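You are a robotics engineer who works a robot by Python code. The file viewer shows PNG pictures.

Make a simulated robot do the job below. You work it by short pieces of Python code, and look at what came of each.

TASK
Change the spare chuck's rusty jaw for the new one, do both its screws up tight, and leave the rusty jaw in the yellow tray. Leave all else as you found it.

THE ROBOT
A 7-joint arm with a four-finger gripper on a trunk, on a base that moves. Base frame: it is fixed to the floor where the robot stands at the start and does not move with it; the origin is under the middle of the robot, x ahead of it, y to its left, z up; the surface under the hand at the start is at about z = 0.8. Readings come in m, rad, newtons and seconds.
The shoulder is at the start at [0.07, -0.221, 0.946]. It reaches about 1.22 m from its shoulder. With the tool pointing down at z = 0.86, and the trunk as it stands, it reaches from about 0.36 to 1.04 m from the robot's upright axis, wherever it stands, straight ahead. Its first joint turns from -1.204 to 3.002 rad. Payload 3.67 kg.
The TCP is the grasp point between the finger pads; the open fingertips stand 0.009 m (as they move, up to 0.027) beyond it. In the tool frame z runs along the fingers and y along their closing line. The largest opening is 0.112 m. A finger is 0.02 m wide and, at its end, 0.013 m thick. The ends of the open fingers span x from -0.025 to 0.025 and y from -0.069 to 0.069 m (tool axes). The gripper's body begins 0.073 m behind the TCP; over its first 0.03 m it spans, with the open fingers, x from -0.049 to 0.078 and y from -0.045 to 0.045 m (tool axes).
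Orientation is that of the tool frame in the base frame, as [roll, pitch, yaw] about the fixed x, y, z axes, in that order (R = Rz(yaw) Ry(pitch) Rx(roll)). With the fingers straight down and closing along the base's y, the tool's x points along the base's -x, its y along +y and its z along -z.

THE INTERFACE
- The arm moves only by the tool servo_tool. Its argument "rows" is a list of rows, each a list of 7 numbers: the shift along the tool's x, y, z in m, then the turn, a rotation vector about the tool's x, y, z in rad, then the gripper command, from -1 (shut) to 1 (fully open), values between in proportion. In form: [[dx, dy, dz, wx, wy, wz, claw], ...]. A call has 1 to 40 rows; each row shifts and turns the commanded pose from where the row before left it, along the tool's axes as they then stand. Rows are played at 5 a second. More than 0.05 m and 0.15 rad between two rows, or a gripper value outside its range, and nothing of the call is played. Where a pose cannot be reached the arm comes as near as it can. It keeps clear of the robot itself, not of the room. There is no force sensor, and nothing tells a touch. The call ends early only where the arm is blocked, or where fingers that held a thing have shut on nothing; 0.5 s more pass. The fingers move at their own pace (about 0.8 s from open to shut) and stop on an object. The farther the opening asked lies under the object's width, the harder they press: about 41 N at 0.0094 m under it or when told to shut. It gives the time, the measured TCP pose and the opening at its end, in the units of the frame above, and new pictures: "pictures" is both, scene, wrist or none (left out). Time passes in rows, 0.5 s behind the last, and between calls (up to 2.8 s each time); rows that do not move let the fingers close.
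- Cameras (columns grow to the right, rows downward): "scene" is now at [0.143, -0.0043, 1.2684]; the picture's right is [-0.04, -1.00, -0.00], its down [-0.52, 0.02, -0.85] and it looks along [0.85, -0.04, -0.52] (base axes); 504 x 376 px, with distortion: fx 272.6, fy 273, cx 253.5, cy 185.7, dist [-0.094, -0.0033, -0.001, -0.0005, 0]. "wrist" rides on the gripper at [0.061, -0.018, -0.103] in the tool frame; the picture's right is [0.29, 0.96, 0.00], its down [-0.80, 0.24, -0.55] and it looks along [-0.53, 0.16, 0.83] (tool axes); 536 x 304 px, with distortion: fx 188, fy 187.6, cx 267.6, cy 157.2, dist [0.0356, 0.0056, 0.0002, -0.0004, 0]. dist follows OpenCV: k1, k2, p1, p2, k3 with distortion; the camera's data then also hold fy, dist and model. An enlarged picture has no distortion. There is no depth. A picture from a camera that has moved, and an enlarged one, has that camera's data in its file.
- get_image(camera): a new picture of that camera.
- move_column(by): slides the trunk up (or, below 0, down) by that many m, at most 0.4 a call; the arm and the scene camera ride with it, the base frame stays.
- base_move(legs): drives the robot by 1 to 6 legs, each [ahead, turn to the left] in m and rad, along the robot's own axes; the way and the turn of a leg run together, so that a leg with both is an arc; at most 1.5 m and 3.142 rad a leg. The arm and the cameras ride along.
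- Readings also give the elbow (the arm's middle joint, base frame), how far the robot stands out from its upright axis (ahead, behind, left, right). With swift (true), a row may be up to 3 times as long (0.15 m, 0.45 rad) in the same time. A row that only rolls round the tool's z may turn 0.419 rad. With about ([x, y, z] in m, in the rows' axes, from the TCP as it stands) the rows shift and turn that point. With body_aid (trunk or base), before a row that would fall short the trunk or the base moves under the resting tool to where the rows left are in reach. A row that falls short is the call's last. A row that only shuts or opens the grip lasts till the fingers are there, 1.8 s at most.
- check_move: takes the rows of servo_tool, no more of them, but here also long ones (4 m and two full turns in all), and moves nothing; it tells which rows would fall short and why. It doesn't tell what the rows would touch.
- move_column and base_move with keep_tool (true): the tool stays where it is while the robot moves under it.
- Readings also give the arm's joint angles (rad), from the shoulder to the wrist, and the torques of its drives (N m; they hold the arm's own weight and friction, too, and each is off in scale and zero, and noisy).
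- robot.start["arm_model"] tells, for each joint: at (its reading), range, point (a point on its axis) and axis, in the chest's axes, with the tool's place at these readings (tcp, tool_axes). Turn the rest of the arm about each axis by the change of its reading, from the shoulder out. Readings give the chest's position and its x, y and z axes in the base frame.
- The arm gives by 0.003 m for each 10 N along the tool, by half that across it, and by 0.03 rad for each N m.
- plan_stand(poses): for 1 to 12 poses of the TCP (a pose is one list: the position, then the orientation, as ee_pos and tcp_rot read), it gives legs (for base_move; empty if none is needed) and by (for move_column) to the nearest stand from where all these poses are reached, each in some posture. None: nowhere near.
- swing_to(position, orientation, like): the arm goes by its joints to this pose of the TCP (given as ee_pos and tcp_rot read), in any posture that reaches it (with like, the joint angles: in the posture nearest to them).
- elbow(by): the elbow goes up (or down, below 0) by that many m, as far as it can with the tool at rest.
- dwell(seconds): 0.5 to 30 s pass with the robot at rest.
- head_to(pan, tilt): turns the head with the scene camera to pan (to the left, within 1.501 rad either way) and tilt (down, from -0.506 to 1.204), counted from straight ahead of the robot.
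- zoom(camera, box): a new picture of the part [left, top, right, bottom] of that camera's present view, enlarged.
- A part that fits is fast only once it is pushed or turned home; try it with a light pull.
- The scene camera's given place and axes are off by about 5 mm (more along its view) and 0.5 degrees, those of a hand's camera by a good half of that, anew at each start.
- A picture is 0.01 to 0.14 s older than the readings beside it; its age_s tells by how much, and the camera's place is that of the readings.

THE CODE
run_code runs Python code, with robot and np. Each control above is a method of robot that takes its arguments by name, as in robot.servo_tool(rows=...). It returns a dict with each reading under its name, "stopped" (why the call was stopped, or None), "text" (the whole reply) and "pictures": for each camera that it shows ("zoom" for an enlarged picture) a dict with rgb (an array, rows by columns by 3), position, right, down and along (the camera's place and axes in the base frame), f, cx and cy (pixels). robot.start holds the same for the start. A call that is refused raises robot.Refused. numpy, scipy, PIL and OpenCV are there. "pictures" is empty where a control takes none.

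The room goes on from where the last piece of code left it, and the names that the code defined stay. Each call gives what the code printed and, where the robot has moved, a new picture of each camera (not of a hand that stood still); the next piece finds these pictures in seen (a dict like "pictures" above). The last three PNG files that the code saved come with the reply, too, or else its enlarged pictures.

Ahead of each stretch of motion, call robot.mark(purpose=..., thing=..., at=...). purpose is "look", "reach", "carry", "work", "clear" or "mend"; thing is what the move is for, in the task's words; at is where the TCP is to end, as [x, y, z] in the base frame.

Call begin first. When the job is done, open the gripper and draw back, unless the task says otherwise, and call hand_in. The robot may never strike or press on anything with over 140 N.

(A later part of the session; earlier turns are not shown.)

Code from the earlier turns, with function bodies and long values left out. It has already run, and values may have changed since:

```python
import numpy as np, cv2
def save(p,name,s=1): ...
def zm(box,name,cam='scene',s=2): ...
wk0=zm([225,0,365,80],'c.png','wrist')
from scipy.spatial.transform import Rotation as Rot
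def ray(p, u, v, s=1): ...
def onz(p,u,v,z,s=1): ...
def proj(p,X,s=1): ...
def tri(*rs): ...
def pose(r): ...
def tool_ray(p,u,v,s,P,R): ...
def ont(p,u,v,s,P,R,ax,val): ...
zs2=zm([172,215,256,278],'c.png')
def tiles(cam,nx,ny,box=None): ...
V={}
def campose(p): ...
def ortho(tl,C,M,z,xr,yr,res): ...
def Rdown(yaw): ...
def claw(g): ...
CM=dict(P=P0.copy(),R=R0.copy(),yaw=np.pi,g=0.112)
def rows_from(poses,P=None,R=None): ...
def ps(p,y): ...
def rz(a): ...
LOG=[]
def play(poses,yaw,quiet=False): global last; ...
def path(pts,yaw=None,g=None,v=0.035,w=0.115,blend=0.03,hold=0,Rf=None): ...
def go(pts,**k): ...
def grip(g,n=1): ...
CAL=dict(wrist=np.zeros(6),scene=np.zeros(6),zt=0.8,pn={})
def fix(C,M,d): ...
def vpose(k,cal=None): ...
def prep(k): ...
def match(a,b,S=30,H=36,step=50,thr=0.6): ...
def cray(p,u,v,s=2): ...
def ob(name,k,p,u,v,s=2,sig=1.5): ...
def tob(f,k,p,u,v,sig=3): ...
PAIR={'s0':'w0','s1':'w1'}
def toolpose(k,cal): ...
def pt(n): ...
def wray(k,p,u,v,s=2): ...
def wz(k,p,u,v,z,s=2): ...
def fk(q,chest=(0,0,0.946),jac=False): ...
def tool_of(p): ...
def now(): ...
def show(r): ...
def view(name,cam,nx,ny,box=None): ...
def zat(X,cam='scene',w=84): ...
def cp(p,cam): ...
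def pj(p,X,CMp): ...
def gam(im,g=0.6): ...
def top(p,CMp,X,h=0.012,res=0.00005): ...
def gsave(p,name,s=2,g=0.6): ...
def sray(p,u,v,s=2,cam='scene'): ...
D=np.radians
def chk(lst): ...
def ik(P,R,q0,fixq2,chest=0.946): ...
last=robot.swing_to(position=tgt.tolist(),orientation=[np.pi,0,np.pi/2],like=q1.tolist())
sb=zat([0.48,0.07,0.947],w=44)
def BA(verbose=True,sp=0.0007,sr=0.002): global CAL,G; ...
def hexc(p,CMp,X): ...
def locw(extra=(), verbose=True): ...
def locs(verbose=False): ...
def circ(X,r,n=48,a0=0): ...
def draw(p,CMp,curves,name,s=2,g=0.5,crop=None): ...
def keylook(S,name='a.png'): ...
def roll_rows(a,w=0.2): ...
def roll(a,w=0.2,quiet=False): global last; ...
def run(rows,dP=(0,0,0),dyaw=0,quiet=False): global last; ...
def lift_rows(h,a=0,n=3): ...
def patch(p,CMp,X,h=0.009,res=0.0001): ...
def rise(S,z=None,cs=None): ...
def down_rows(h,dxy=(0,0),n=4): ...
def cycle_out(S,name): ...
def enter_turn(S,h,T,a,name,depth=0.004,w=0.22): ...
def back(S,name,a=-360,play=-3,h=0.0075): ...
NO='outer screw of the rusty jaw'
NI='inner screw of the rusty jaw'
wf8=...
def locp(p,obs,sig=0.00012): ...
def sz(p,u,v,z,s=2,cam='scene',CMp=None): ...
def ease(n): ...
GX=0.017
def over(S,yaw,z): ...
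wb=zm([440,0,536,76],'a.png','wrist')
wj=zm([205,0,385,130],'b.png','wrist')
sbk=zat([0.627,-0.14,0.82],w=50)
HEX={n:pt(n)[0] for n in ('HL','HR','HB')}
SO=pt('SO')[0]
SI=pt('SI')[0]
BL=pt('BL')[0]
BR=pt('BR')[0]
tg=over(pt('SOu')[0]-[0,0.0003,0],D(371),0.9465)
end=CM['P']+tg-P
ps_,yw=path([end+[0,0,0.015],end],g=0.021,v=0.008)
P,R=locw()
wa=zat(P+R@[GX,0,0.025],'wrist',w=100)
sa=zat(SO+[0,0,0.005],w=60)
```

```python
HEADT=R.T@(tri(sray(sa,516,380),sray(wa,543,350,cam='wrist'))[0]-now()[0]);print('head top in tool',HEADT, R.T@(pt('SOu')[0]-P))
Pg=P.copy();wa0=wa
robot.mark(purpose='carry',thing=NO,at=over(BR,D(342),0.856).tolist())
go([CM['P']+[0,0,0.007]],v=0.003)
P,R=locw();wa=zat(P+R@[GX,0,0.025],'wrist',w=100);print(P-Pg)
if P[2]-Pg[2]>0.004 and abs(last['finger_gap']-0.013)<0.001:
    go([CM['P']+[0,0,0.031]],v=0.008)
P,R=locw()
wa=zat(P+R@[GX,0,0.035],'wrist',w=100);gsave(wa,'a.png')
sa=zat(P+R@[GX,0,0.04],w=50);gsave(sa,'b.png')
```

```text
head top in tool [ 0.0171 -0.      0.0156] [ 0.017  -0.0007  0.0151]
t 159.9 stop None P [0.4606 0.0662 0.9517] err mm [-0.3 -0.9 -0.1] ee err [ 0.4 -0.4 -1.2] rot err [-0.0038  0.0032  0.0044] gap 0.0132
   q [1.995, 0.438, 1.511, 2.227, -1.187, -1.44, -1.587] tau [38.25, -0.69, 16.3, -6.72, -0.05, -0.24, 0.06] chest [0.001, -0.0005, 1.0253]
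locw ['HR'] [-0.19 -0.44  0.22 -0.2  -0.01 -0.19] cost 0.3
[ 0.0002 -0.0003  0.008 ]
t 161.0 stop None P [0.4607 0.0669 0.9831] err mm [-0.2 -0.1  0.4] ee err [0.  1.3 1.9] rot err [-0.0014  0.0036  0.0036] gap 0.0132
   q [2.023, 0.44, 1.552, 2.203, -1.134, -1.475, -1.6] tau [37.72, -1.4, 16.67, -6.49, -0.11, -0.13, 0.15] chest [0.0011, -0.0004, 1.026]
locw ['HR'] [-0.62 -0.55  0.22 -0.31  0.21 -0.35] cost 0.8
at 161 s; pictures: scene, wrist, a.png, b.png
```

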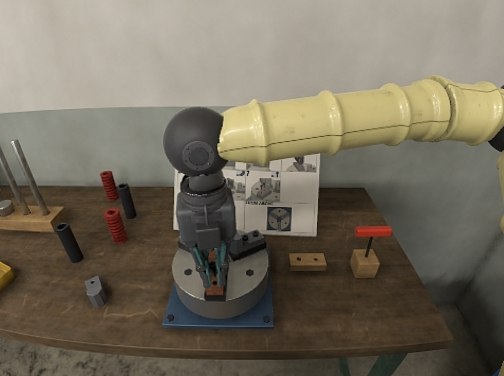

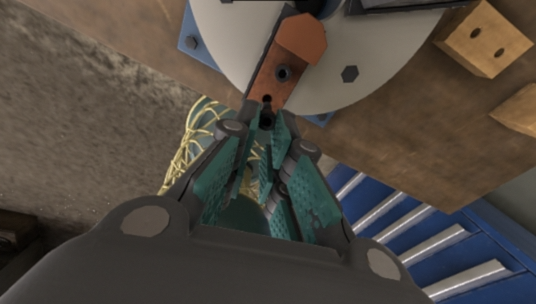

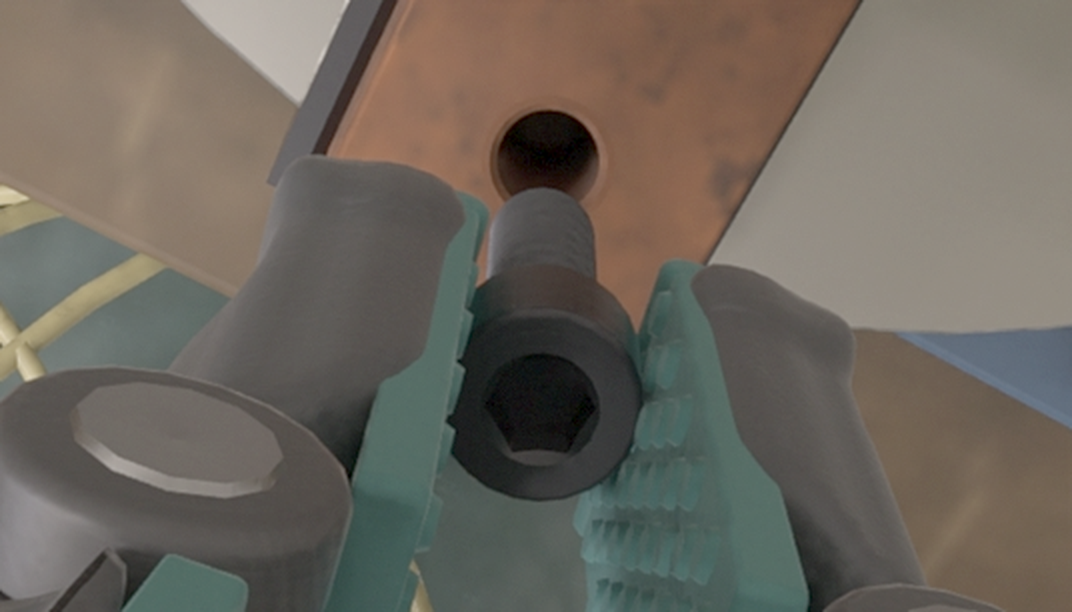

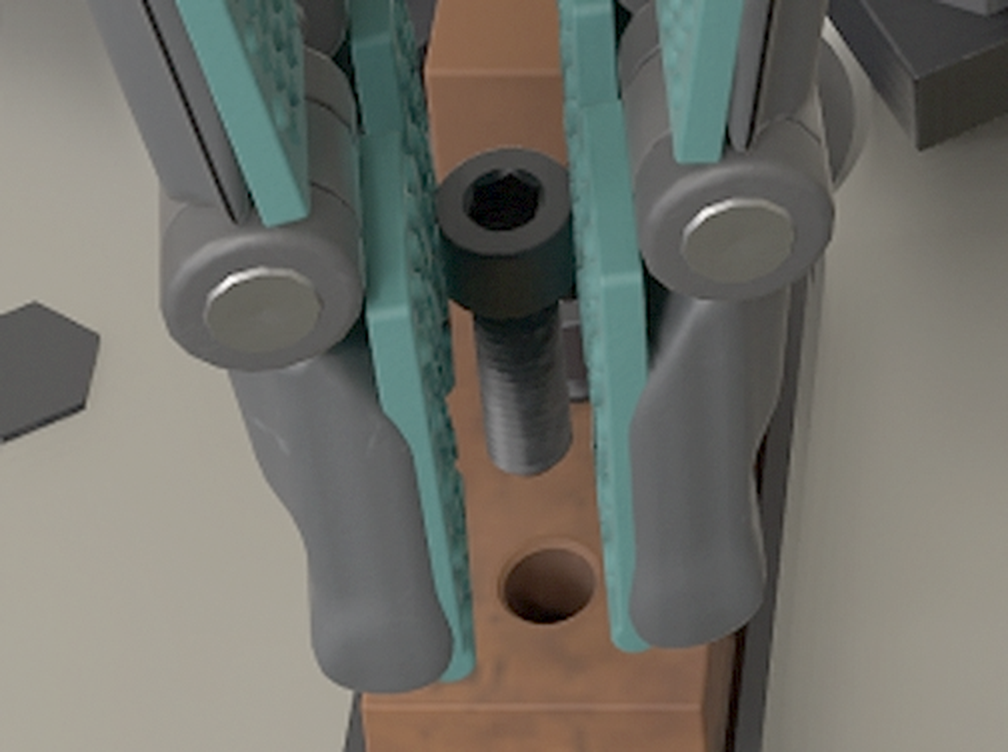

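```python
Pn,Rn=now()
ST=Rn.T@(tri(sray(sa,528,439),sray(wa,543,237,cam='wrist'))[0]-Pn);SH=Rn.T@(tri(sray(sa,504,200),sray(wa,543,404,cam='wrist'))[0]-Pn);print(ST,SH)
print('hole',tri(sray(sa,548,581),sray(wa,548,158,cam='wrist')))
yw=D(342);end=BR+[0,0,0.009]-Rdown(yw)@ST
p0=CM['P'].copy()
ps_,yw=path([p0+[0.005,-0.06,0.004],end+[-0.03,0.03,0.06],end+[0,0,0.025],end],yaw=yw,blend=0.04,hold=1)
t=robot.check_move(rows=rows_from(ps_))['text'];print(len(ps_),t,end)
print(np.array([p+R_@ST for p,R_,g in ps_]))
assert 'every row' in t
play(ps_,yw)
wa=zat(BR+[0,0,0.004],'wrist',w=88);gsave(wa,'a.png')
sa=zat(BR+[0,0,0.01],w=40);gsave(sa,'b.png')
```

```text
[ 0.0171 -0.      0.0478] [0.017  0.0001 0.0157]
hole (array([0.4774, 0.0699, 0.9149]), [0.0001103442978276863, 0.00011034429782770064])
11 every row is in reach [ 0.6099 -0.1564  0.8781]
[[ 0.4794  0.0496  0.9364]
 [ 0.4838  0.0215  0.9371]
 [ 0.4986 -0.009   0.9322]
 [ 0.5214 -0.0379  0.9226]
 [ 0.546  -0.0677  0.9121]
 [ 0.5704 -0.0975  0.9016]
 [ 0.5934 -0.125   0.8892]
 [ 0.6127 -0.1465  0.8715]
 [ 0.6251 -0.1599  0.8504]
 [ 0.6262 -0.1616  0.8304]
 [ 0.6262 -0.1616  0.8304]]
t 163.4 stop None P [ 0.607  -0.1562  0.8784] err mm [-2.9  0.2  0.3] ee err [-1.5 -0.2  0.4] rot err [ 0.0031 -0.0004  0.0007] gap 0.0132
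   q [1.915, 0.869, 1.328, 2.136, -1.372, -1.47, -1.597] tau [37.55, -7.52, 18.83, -2.55, -0.06, 0.0, 0.0] chest [0.0009, -0.0006, 1.0259]
at 163 s; pictures: scene, wrist, a.png, b.png
```

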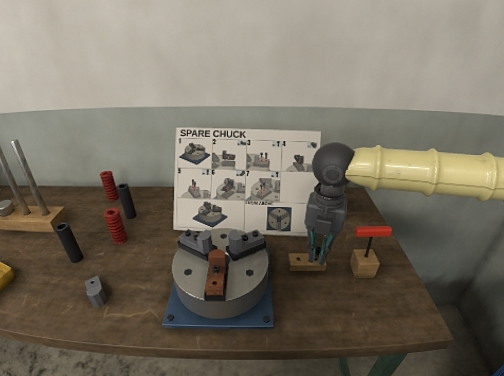

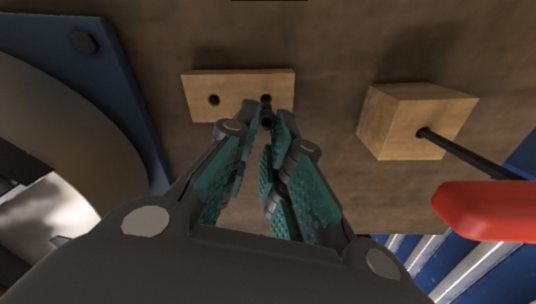

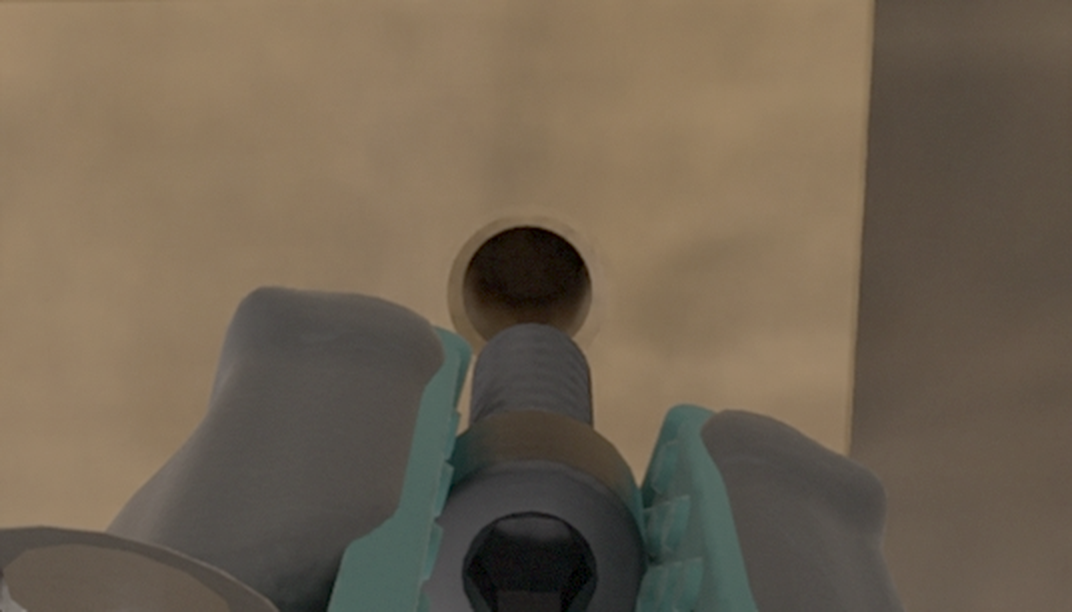

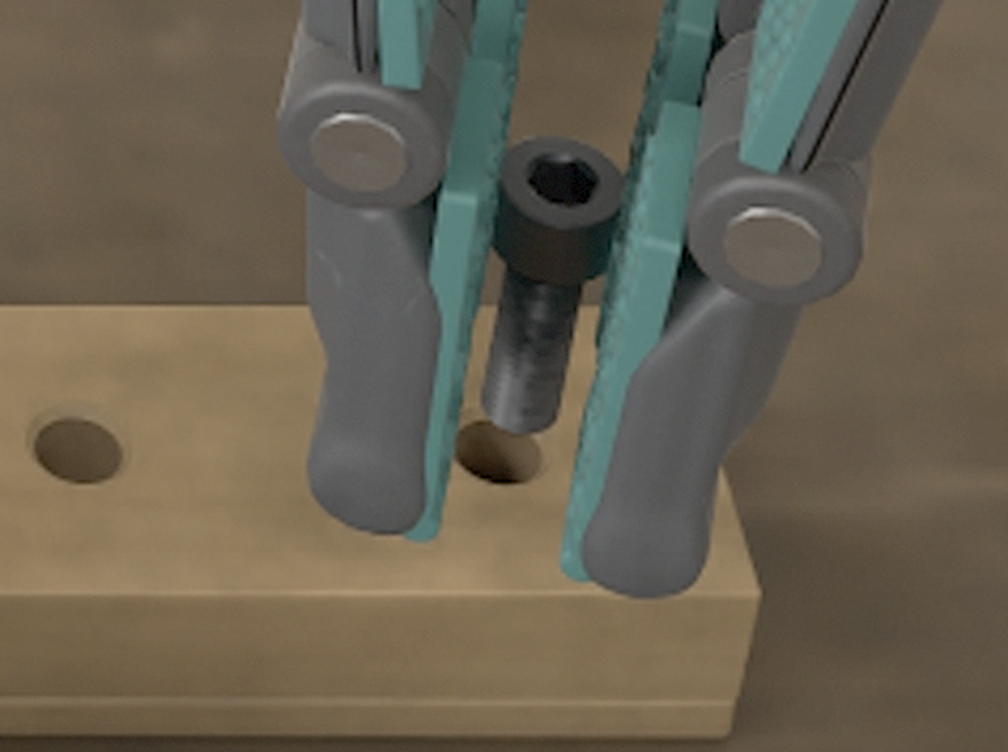

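```python
def holeerr(wa,uvw,sa,uvh,uvt,ST):
    Pn,Rn=now();Tn=Pn+Rn@ST;C,M=cp(wa,'wrist')
    T2=tri(sray(sa,*uvt),(C,(Tn-C)/np.linalg.norm(Tn-C)))[0];H=tri(sray(sa,*uvh),sray(wa,*uvw,cam='wrist'))[0]
    print('tip',Tn,T2,'hole',H,'hole-tip',(H-T2)*1e3);return H-T2
e=holeerr(wa,(527,291),sa,(501,446),(519,405),ST)
def insert(e,depth):
    a=CM['P']+[e[0],e[1],0];h=-e[2]
    zs_=[min(0.002,h/3),max(h-0.003,h/2),h-0.0005,h+0.002,h+0.006]+list(np.linspace(h+0.006,h+depth,3)[1:])
    return play([(a-[0,0,z],CM['R'],CM['g']) for z in zs_],CM['yaw'])
insert(e,0.0165)
wa=zat(BR+[0,0,0.004],'wrist',w=88);gsave(wa,'a.png',1)
sa=zat(BR+[0,0,0.01],w=40);gsave(sa,'b.png',1)
```

```text
tip [ 0.6233 -0.1613  0.8306] [ 0.6231 -0.1617  0.8305] hole [ 0.6262 -0.1615  0.8211] hole-tip [ 3.1362  0.2328 -9.3278]
t 165.2 stop None P [ 0.6125 -0.157   0.8554] err mm [-0.6 -0.8  3.1] ee err [ 0.3 -1.   2.1] rot err [ 0.0049 -0.0004  0.0031] gap 0.0132
   q [1.88, 0.867, 1.314, 2.133, -1.412, -1.445, -1.599] tau [37.2, -5.62, 16.28, -2.77, -0.47, -0.32, 0.24] chest [-0.001, -0.0008, 1.0268]
at 165 s; pictures: scene, wrist, a.png, b.png
```

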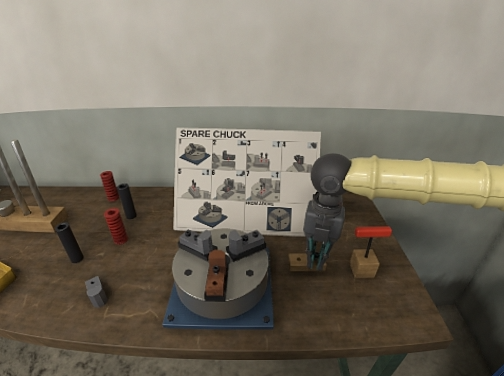

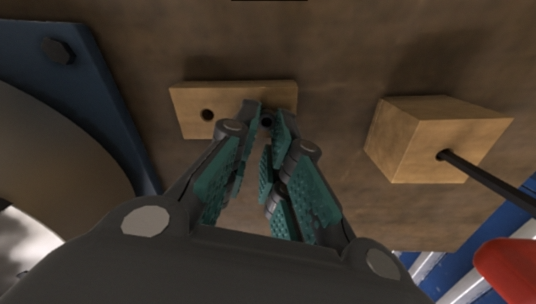

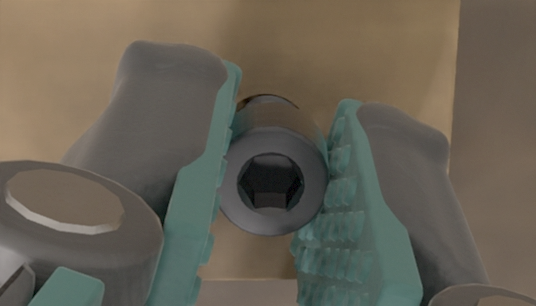

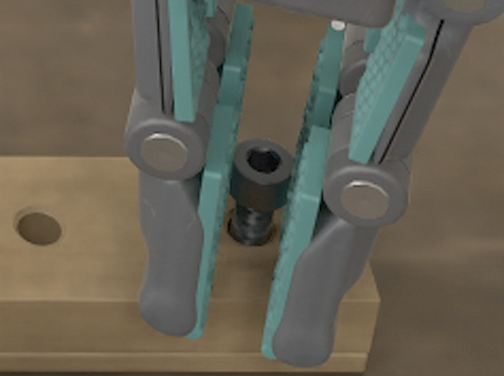

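```python
p0=CM['P'].copy()
robot.mark(purpose='clear',thing=NO,at=(p0+[0,0,0.03]).tolist())
grip(0.023)
sa=zat(BR+[0,0,0.01],w=40);gsave(sa,'c.png',1)
end=over(pt('SIu')[0],D(370),0.972)
robot.mark(purpose='reach',thing=NI,at=over(SI,D(370),0.947).tolist())
ps_,yw=path([p0+[0,0,0.06],[0.53,-0.04,0.99],end+[-0.003,-0.005,0.018],end],yaw=D(370),blend=0.035,hold=1)
print(np.array([p+R_@[GX,0,0.0265] for p,R_,g in ps_]))
play(ps_,yw)
P,R=locw();print(P)
wa=zat(SI+[0,0,0.005],'wrist',w=100);gsave(wa,'a.png')
sa=zat(SI+[0,0,0.01],w=60);gsave(sa,'b.png',1)
```

```text
t 166.0 stop None P [ 0.6131 -0.1574  0.8536] err mm [ 0.1 -1.2  1.3] ee err [ 0.5 -0.5  1.8] rot err [-0.0038 -0.0011  0.0032] gap 0.0227
   q [1.881, 0.862, 1.311, 2.133, -1.415, -1.45, -1.595] tau [37.38, -7.64, 18.5, -2.42, -0.07, -0.23, 0.18] chest [-0.0006, -0.0008, 1.0267]
[[ 0.6294 -0.1609  0.8476]
 [ 0.6269 -0.1564  0.877 ]
 [ 0.6124 -0.135   0.902 ]
 [ 0.592  -0.1053  0.9213]
 [ 0.5705 -0.0741  0.9415]
 [ 0.5492 -0.0409  0.9586]
 [ 0.531  -0.0045  0.9635]
 [ 0.5159  0.0292  0.9635]
 [ 0.5039  0.0573  0.9611]
 [ 0.5029  0.0698  0.9455]
 [ 0.5029  0.0698  0.9455]]
t 168.6 stop None P [0.4866 0.0623 0.9735] err mm [ 0.4 -4.5  1.5] ee err [ 1.3 -4.2  1.3] rot err [ 0.0003  0.0036 -0.0003] gap 0.0227
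   q [2.002, 0.456, 1.525, 2.169, -1.166, -1.475, -1.63] tau [37.7, -1.97, 17.27, -5.39, -0.25, -0.03, -0.01] chest [-0.0005, -0.0018, 1.0253]
locw ['HL', 'HR'] [-0.43 -0.5  -0.02 -0.13  0.18  1.05] cost 0.9
[0.4861 0.0618 0.9735]
at 169 s; pictures: scene, wrist, c.png, a.png, b.png
```

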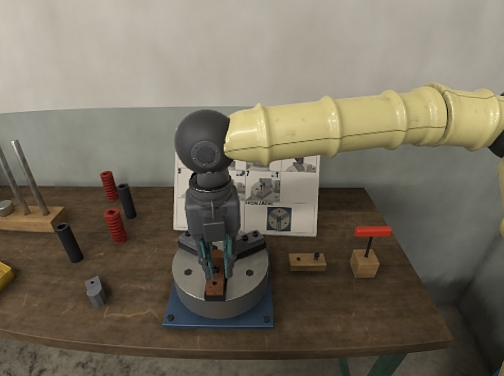

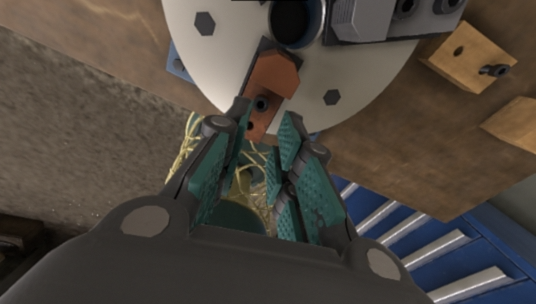

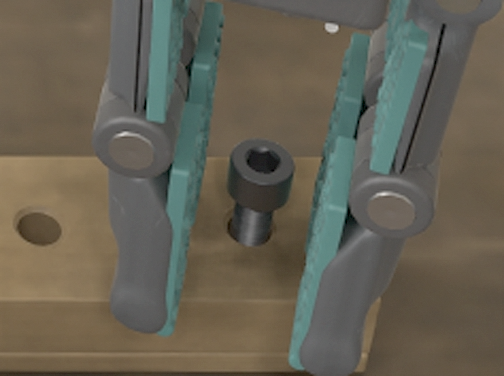

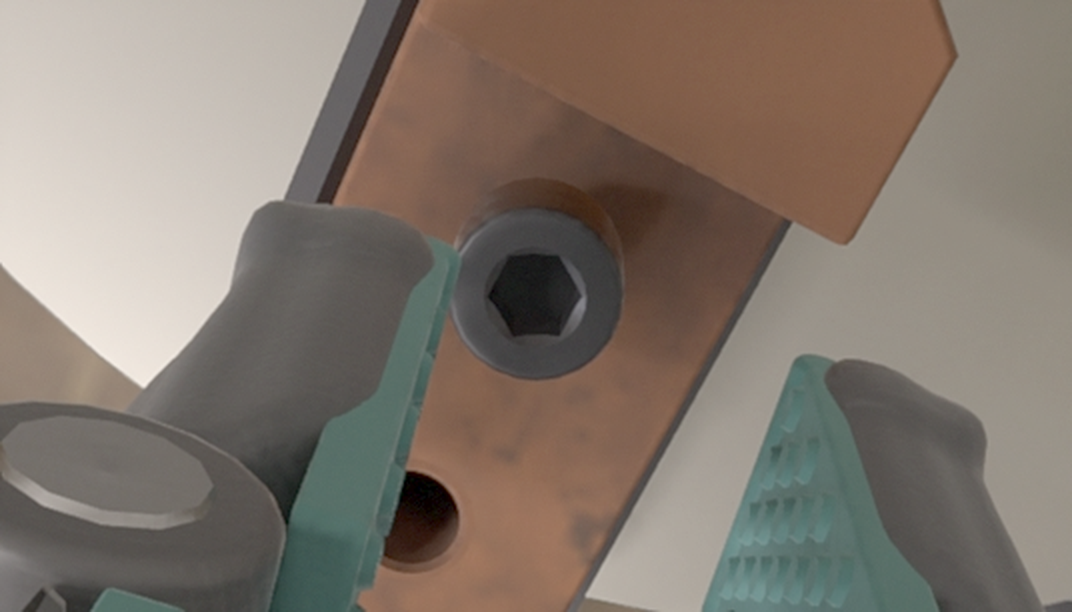

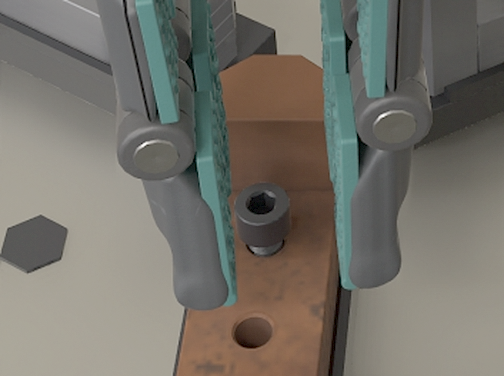

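```python
for c,r in LOG[-22:]:
    print(r['clock'],np.round((np.array(r['ee_pos'])-c['P'])*1e3,1),np.round(np.array(r['chest position'])*1e3-[0,0,1026],1),np.round(Rot.from_matrix(np.array(r['chest axes']).T).as_rotvec()*1e3,1),r['robot x, y, heading'])
```

```text
84.8 [ 0.1 -0.1  0. ] [-0.5 -0.3  0.3] [-0.1  0.3  0. ] [0.0028, 0.0015, 0.0]
85.2 [ 0.1 -0.6  0. ] [-0.3 -0.5  0.3] [0.1 0.5 0. ] [0.0028, 0.0015, 0.0]
91.3 [ 0.1 -1.5  0.7] [-0.5 -0.5  0.4] [0.2 0.2 0. ] [0.0028, 0.0015, 0.0]
96.4 [-0.8 -0.6  0.7] [-0.1 -0.4 -1.5] [ 0.3 -0.1 -0. ] [0.0028, 0.0015, 0.0]
103.6 [ 0.1 -0.6 -0.1] [ 0.2 -0.4 -1.9] [0.2 0.2 0.1] [0.0028, 0.0015, 0.0]
108.6 [-0.6 -1.2  1.6] [ 0.1 -0.3 -1. ] [0.2 0.1 0. ] [0.0028, 0.0015, 0.0]
115.9 [-0.1 -0.3  0.1] [-0.6 -0.9  0.2] [0.1 0.2 0. ] [0.0028, 0.0015, 0.0]
121.0 [ 0.7 -1.1  0.3] [ 0.4  0.1 -0.6] [ 0.4  0.1 -0. ] [0.0028, 0.0014, 0.0]
128.2 [0.5 0.  1.4] [ 0.7  0.2 -0.8] [ 0.2  0.4 -0. ] [0.0028, 0.0014, 0.0]
133.3 [ 0.9 -1.   1.8] [ 0.4  0.2 -0.9] [0.2 0.1 0. ] [0.0028, 0.0014, 0.0]
137.7 [1.1 0.3 0.4] [ 0.4  0.2 -0.6] [0.2 0.1 0. ] [0.0028, 0.0014, 0.0]
144.8 [1.  0.9 1.3] [ 0.4 -0.1 -0.8] [0.5 0.1 0. ] [0.0028, 0.0014, 0.0]
146.6 [-0.3  1.2  0.7] [ 0.5 -0.2 -0.4] [ 0.7  0.2 -0.1] [0.0028, 0.0014, 0.0]
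148.8 [-0.6  2.2  1.1] [ 0.5 -0.2 -0.7] [0.6 0.2 0. ] [0.0028, 0.0014, 0.0]
157.0 [-0.2  0.3  2.6] [ 1.  -0.4 -0.4] [0.2 0.2 0. ] [0.0028, 0.0014, 0.0]
159.0 [0.  0.4 0. ] [ 1.  -0.4 -0.7] [ 0.3  0.2 -0. ] [0.0028, 0.0014, 0.0]
159.9 [ 0.4 -0.4 -1.2] [ 1.  -0.5 -0.7] [ 0.3  0.2 -0. ] [0.0028, 0.0014, 0.0]
161.0 [0.  1.3 1.9] [ 1.1 -0.4  0. ] [ 0.2  0.3 -0. ] [0.0028, 0.0014, 0.0]
163.4 [-1.5 -0.2  0.4] [ 0.9 -0.6 -0.1] [ 0.4  0.1 -0.1] [0.0028, 0.0014, 0.0]
165.2 [ 0.3 -1.   2.1] [-1.  -0.8  0.8] [ 0.3 -0.1  0.1] [0.0028, 0.0014, 0.0]
166.0 [ 0.5 -0.5  1.8] [-0.6 -0.8  0.7] [ 0.3  0.2 -0.1] [0.0028, 0.0014, 0.0]
168.6 [ 1.3 -4.2  1.3] [-0.5 -1.8 -0.7] [0.5 0.1 0. ] [0.0028, 0.0014, 0.0]
at 169 s; pictures: none, as the robot has not moved
```

```python
tg=over(pt('SIu')[0]-[0.0002,0.0002,0],D(370),0.9465)
go([CM['P']+[0,0.002,-0.013]],v=0.005)
P,R=locw();print((P-tg)*1e3)
end=CM['P']+tg-P+[0,0,0.0005]
go([end],v=0.005,g=0.019)
P,R=locw();print((P-tg)*1e3)
if np.linalg.norm((P-tg)[:2])<0.0012 and abs((P-tg)[2])<0.0025:
    play([(end,CM['R'],0.015),(end,CM['R'],0.0)],CM['yaw'])
P,R=locw();Pg=P.copy()
wa=zat(P+R@[GX,0,0.025],'wrist',w=100);gsave(wa,'a.png',1)
sa=zat(SI+[0,0,0.005],w=60);gsave(sa,'b.png',1)
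```

```text
t 169.5 stop None P [0.4874 0.069  0.9602] err mm [1.3 0.2 1.2] ee err [ 1.7 -0.4  1. ] rot err [ 0.0021  0.0043 -0.0002] gap 0.0227
   q [1.991, 0.44, 1.508, 2.171, -1.185, -1.456, -1.62] tau [37.92, -0.95, 16.69, -6.55, -0.16, -0.06, 0.2] chest [-0.0004, -0.0014, 1.0253]
locw ['HL', 'HR'] [-0.94 -0.88  0.04 -0.27  0.32  0.77] cost 2.0
[ 0.5115  1.5151 13.7247]
t 170.4 stop None P [0.4862 0.0666 0.9465] err mm [ 0.6 -0.7  0.8] ee err [ 1.1 -0.6  0.2] rot err [0.0021 0.0054 0.0012] gap 0.0197
   q [1.983, 0.442, 1.489, 2.183, -1.204, -1.438, -1.616] tau [39.88, -1.79, 16.05, -4.71, -0.04, 0.08, 0.03] chest [-0.0004, -0.0017, 1.0253]
locw ['HL', 'HR'] [-0.45 -0.62 -0.28 -0.19  0.18  0.04] cost 0.7
[-0.1733 -0.5942 -0.2309]
t 171.4 stop None P [0.4859 0.0659 0.9455] err mm [ 0.2 -1.4 -0.2] ee err [ 1.1 -0.4  0. ] rot err [ 0.0019 -0.0037  0.0016] gap 0.0128
   q [1.984, 0.443, 1.487, 2.189, -1.213, -1.435, -1.613] tau [38.36, -0.79, 17.53, -6.27, -0.26, -0.24, 0.0] chest [-0.0004, -0.0015, 1.0253]
locw ['HL', 'HR'] [-0.23  0.35  0.4   0.16 -0.01  0.59] cost 0.5
at 171 s; pictures: scene, wrist, a.png, b.png
```

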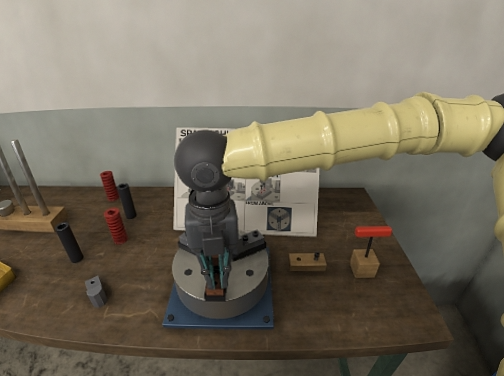

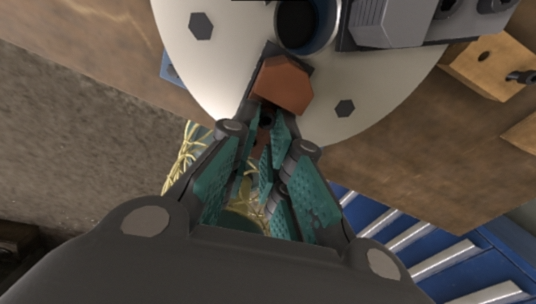

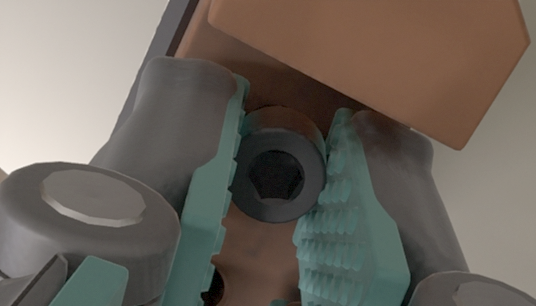

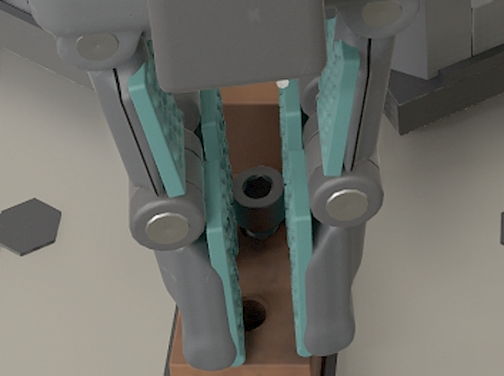

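```python
def slow_end(ps_,ds=(0.007,0.0105,0.012)):
    p,R_,g=ps_[-1];return ps_+[(p-[0,0,d],R_,g) for d in ds]
robot.mark(purpose='carry',thing=NI,at=over(BL,D(346),0.856).tolist())
go([CM['P']+[0,0,0.007]],v=0.003)
P,R=locw();print(P-Pg)
assert P[2]-Pg[2]>0.004 and abs(last['finger_gap']-0.013)<0.001
ST=R.T@(pt('SIu')[0]-Pg)+[0,0,0.0325];ST[1]=0;print(ST)
yw=D(346);end=BL+[0,0,0.007+0.012]-Rdown(yw)@ST
p0=CM['P'].copy();sv=dict(CM)
up=[(p0+[0,0,d],CM['R'],0) for d in (0.005,0.013,0.022,0.031)]
CM['P']=up[-1][0]
ps_,yw=path([CM['P']+[0.0,-0.05,0.006],end+[-0.03,0.02,0.075],end],yaw=yw,blend=0.04,v=0.03);CM.update(sv)
ps_=up+slow_end(ps_)
print(np.array([p+R_@ST for p,R_,g in ps_]))
play(ps_,yw)
wa=zat(BL+[0,0,0.004],'wrist',w=88);gsave(wa,'a.png')
sa=zat(BL+[0,0,0.01],w=40);gsave(sa,'b.png')
```

```text
t 172.4 stop None P [0.4845 0.066  0.9527] err mm [-1.1 -1.3 -0.1] ee err [-0.  -0.5  1.2] rot err [ 0.002  -0.003   0.0014] gap 0.0128
   q [1.984, 0.443, 1.504, 2.185, -1.203, -1.449, -1.611] tau [39.04, -1.99, 16.21, -5.53, 0.0, -0.14, 0.29] chest [-0.0006, -0.0015, 1.0248]
locw ['HL', 'HR'] [-0.07  0.38  0.55  0.13 -0.09  0.25] cost 0.5
[-0.0012  0.0002  0.0073]
[0.0175 0.     0.0498]
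[[ 0.5029  0.0703  0.908 ]
 [ 0.5029  0.0703  0.916 ]
 [ 0.5029  0.0703  0.925 ]
 [ 0.5029  0.0703  0.934 ]
 [ 0.503   0.0526  0.936 ]
 [ 0.5055  0.0284  0.9379]
 [ 0.5181  0.002   0.9359]
 [ 0.5378 -0.0236  0.9309]
 [ 0.5591 -0.0499  0.9252]
 [ 0.5804 -0.0759  0.9184]
 [ 0.5989 -0.0961  0.9014]
 [ 0.6112 -0.1068  0.8776]
 [ 0.6197 -0.1132  0.8561]
 [ 0.6258 -0.1178  0.8404]
 [ 0.6258 -0.1178  0.8334]
 [ 0.6258 -0.1178  0.8299]
 [ 0.6258 -0.1178  0.8284]]
t 176.1 stop None P [ 0.6085 -0.1156  0.8775] err mm [-0.3 -2.  -0.7] ee err [0.4 0.2 1. ] rot err [0.0001 0.0034 0.0001] gap 0.0128
   q [1.897, 0.785, 1.347, 2.117, -1.365, -1.463, -1.6] tau [38.93, -6.5, 19.13, -2.86, 0.01, 0.07, 0.16] chest [-0.0003, -0.0017, 1.0257]
at 176 s; pictures: scene, wrist, a.png, b.png
```

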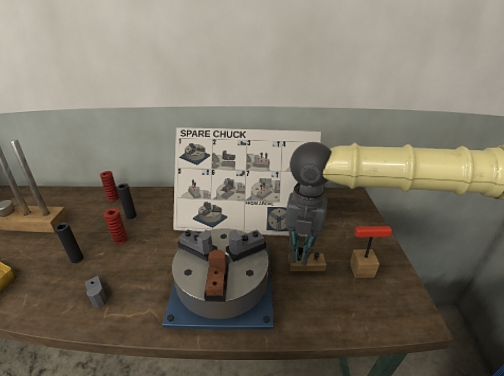

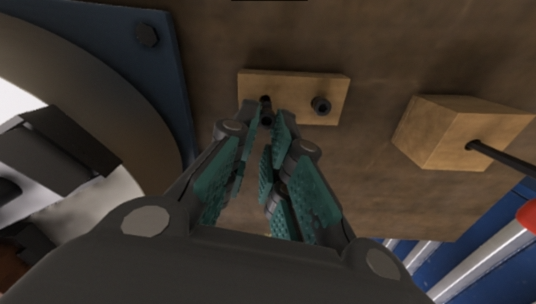

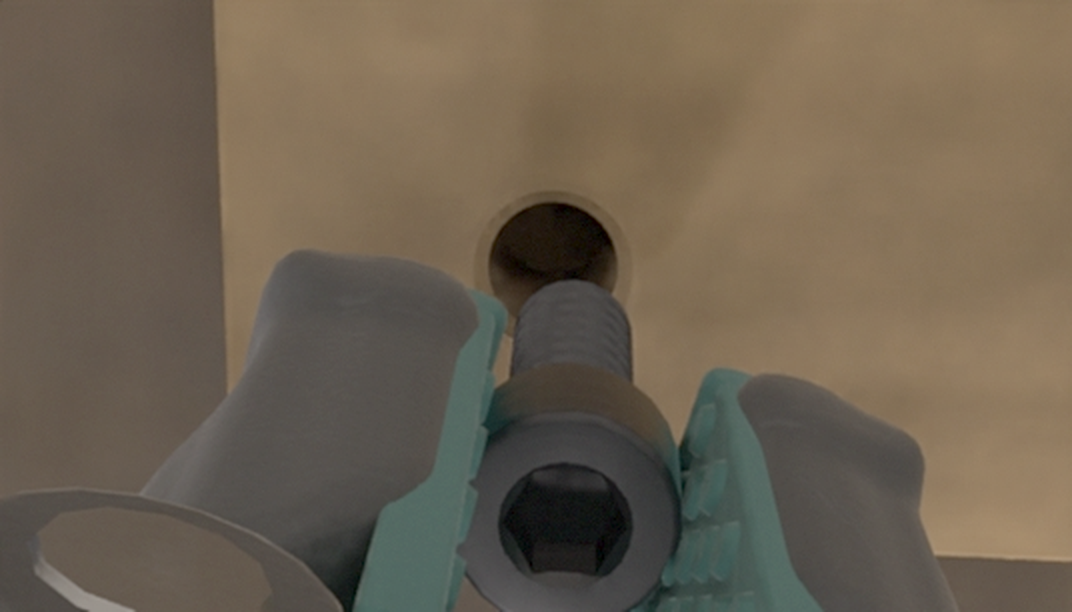

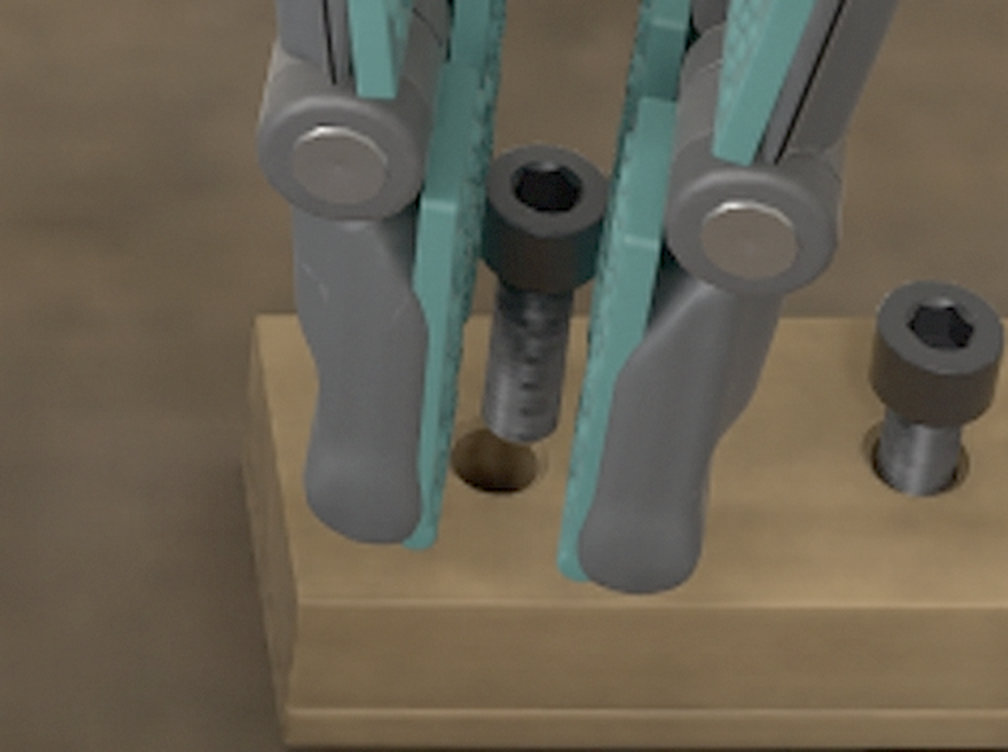

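```python
def holeerr2(wa,hw,tw,sa,hs,ts):
    T,d1=tri(sray(sa,*ts),sray(wa,*tw,cam='wrist'));H,d2=tri(sray(sa,*hs),sray(wa,*hw,cam='wrist'));Pn,Rn=now()
    print('tip in tool',Rn.T@(T-Pn),'hole',H,'hole-tip',(H-T)*1e3,d1[0],d2[0]);return H-T
e=holeerr2(wa,(553,269),(574,336),sa,(497,456),(521,413))
print('parked head',tri(sray(sa,940,325),(BR,np.array([0,0,1.]))))
insert(e*[0.85,0.85,1],0.0148)
wa=zat(BL+[0,0,0.004],'wrist',w=88);gsave(wa,'a.png',1)
sa=zat(BL+[0,0,0.01],w=40);gsave(sa,'b.png',1)
```

```text
tip in tool [0.0173 0.0001 0.049 ] hole [ 0.6269 -0.1184  0.8201] hole-tip [ 1.8939  1.5139 -8.3739] 0.00014613737977064035 6.654214745315293e-05
parked head (array([ 0.6261, -0.1618,  0.8406]), [0.00017028856362651432, 0.00017028856362641393])
t 178.0 stop None P [ 0.6106 -0.115   0.8559] err mm [ 0.2 -2.7  0.8] ee err [-0.6 -2.4  1.4] rot err [-0.0001  0.0033  0.0004] gap 0.0128
   q [1.88, 0.782, 1.319, 2.121, -1.396, -1.433, -1.599] tau [39.69, -5.89, 17.26, -2.02, -0.13, -0.17, 0.23] chest [-0.0004, -0.0017, 1.0257]
at 178 s; pictures: scene, wrist, a.png, b.png
```

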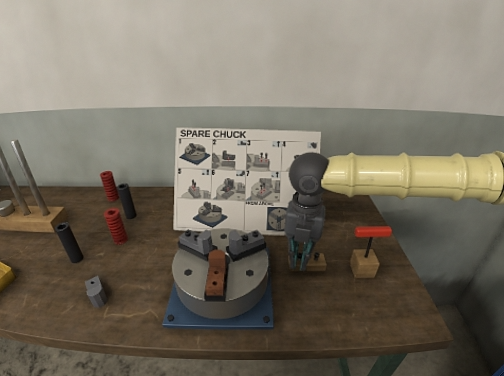

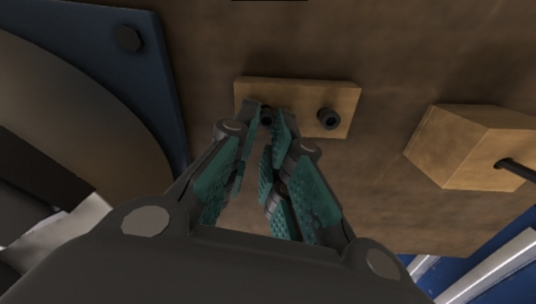

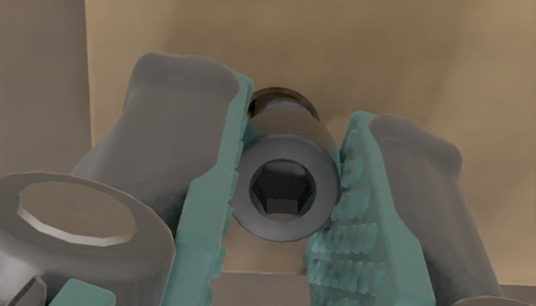

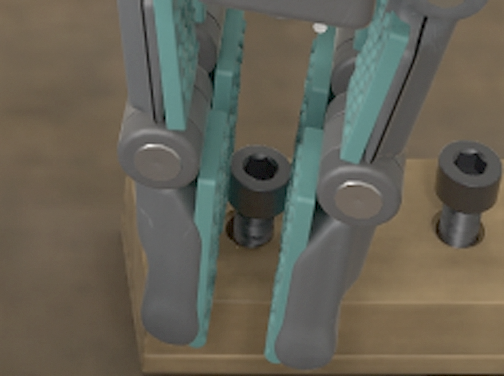

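```python
p0=CM['P'].copy()
robot.mark(purpose='clear',thing=NI,at=(p0+[0,0,0.03]).tolist())
grip(0.023)
print('seat corners',[wz('s0',zs2,u,v,0.885) for u,v in [(349,688),(620,689)]],tri(wray('s0',zs2,612,617),(wz('s0',zs2,620,689,0.8845),np.array([0,0,1.]))))
JG=np.array([0.503,0.0696,0.931])
end=JG+[0,0.001,0.047]
robot.mark(purpose='reach',thing='rusty jaw',at=JG.tolist())
ps_,yw=path([p0+[0,0,0.085],[0.54,-0.03,0.995],end+[0,-0.005,0.015],end],yaw=D(360),blend=0.035,g=0.05,v=0.03)
print(np.array([np.r_[p+R_@[0,0,0.0265],g] for p,R_,g in ps_]))
play(slow_end(ps_),yw)
P,R=locw();print(P)
wa=zat(JG-[0,0,0.01],'wrist',w=190);gsave(wa,'a.png')
sa=zat(JG-[0,0,0.01],w=70);gsave(sa,'b.png',1)
```

```text
t 178.5 stop None P [ 0.6115 -0.1146  0.8562] err mm [ 1.  -2.3  1.1] ee err [ 1.2 -2.   1. ] rot err [-0.0007  0.0028 -0.0007] gap 0.0229
   q [1.88, 0.784, 1.319, 2.121, -1.398, -1.433, -1.599] tau [40.08, -5.68, 17.97, -3.02, -0.2, -0.09, 0.23] chest [-0.0004, -0.0017, 1.0257]
seat corners [array([0.4582, 0.089 , 0.885 ]), array([0.4584, 0.0492, 0.885 ])] (array([0.4587, 0.0494, 0.8999]), [0.0001740204006777201, 0.0001740204006776804])
[[ 0.6104 -0.1123  0.8414  0.0241]
 [ 0.6104 -0.1123  0.8651  0.0262]
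 [ 0.6086 -0.1102  0.8977  0.029 ]
 [ 0.5942 -0.0933  0.9258  0.0322]
 [ 0.5731 -0.0687  0.9427  0.0353]
 [ 0.5521 -0.0434  0.9586  0.0385]
 [ 0.5341 -0.0129  0.9671  0.0416]
 [ 0.5203  0.0209  0.9674  0.0448]
 [ 0.5092  0.0498  0.9661  0.0475]
 [ 0.5031  0.0675  0.9601  0.0492]
 [ 0.503   0.0706  0.9515  0.05  ]]
t 181.7 stop None P [0.505  0.0695 0.9665] err mm [ 2.  -1.1  0.5] ee err [ 1.8 -1.1  0.1] rot err [-0.0011  0.0009 -0.001 ] gap 0.0503
   q [2.007, 0.44, 1.491, 2.135, -1.178, -1.456, -1.485] tau [39.81, -0.33, 17.57, -5.68, -0.2, 0.08, 0.06] chest [-0.0004, -0.0015, 1.0252]
locw ['HL', 'HR'] [-0.84 -0.34 -0.25  0.13  0.34  1.15] cost 1.5
[0.5041 0.0692 0.9662]
at 182 s; pictures: scene, wrist, a.png, b.png
```

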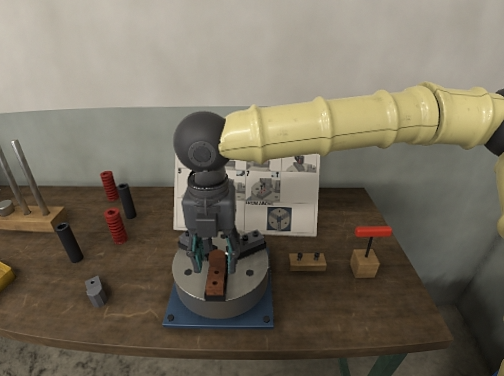

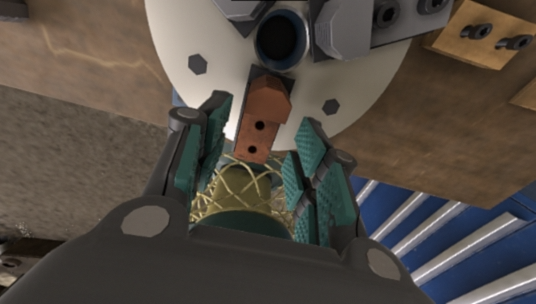

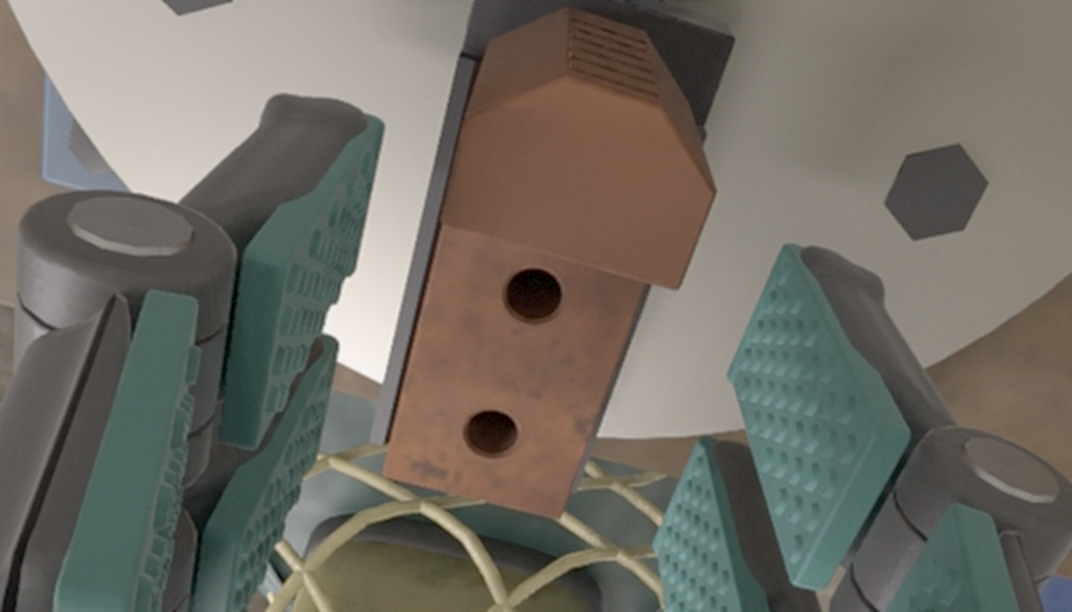

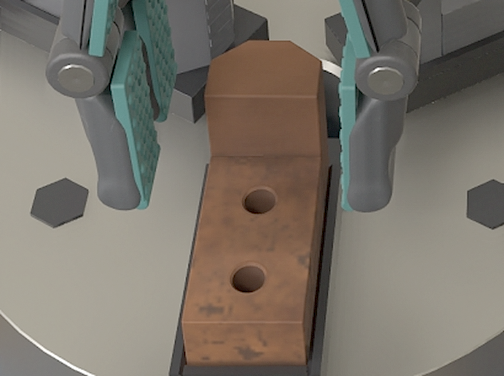

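```python
end=CM['P']+JG-P
ps_,yw=path([end],g=0.042,v=0.01)
play(ps_+[(end,CM['R'],0.035),(end,CM['R'],0.0)],yw)
JP,JR=locw();print(JP);JCMD=CM['P'].copy()
wJ=zm([200,70,350,200],'a.png','wrist');gsave(wJ,'a.png')
sJ=zat([0.475,0.0696,0.905],w=44);csJ=locs(True)
assert abs(last['finger_gap']-0.032)<0.002
robot.mark(purpose='carry',thing='rusty jaw',at=[0.53,0.725,0.84])
play([(end+[0,0,d],CM['R'],0) for d in (0.002,0.007,0.017,0.033,0.05,0.064,0.07)],yw)
view('s7','scene',4,3,(0,185,400,350));view('w7','wrist',4,2,(0,0,536,200));PAIR['s7']='w7'
sE=zat([0.495,0.0696,0.896],w=64);gsave(sE,'b.png',2,0.45)
wE=zat([0.52,0.0696,0.896],'wrist',w=130);gsave(wE,'c.png',2,0.45)
```

```text
t 183.7 stop None P [0.5033 0.0696 0.9322] err mm [ 1.5 -1.4  1.4] ee err [1.6 0.  0.7] rot err [-0.0009  0.0017 -0.0002] gap 0.0322
   q [1.974, 0.433, 1.454, 2.159, -1.232, -1.419, -1.463] tau [39.0, -0.51, 16.1, -5.3, -0.15, -0.31, 0.28] chest [0.0, -0.0009, 1.0263]
locw ['HL', 'HR'] [-1.11 -0.06 -0.51  0.14  0.3   0.42] cost 1.7
[0.5022 0.0696 0.9317]
locs 2 [ 0.1557 -0.021   0.    ]
t 185.5 stop None P [0.5026 0.0695 1.0018] err mm [ 0.7 -1.5  1. ] ee err [ 0.3 -0.6  0. ] rot err [ 0.0012  0.002  -0.0008] gap 0.0322
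   q [2.046, 0.44, 1.52, 2.11, -1.121, -1.485, -1.501] tau [41.12, -0.03, 19.67, -7.32, -0.25, -0.22, 0.09] chest [0.0002, -0.0009, 1.0262]
at 185 s; pictures: scene, wrist, a.png, b.png, c.png
```

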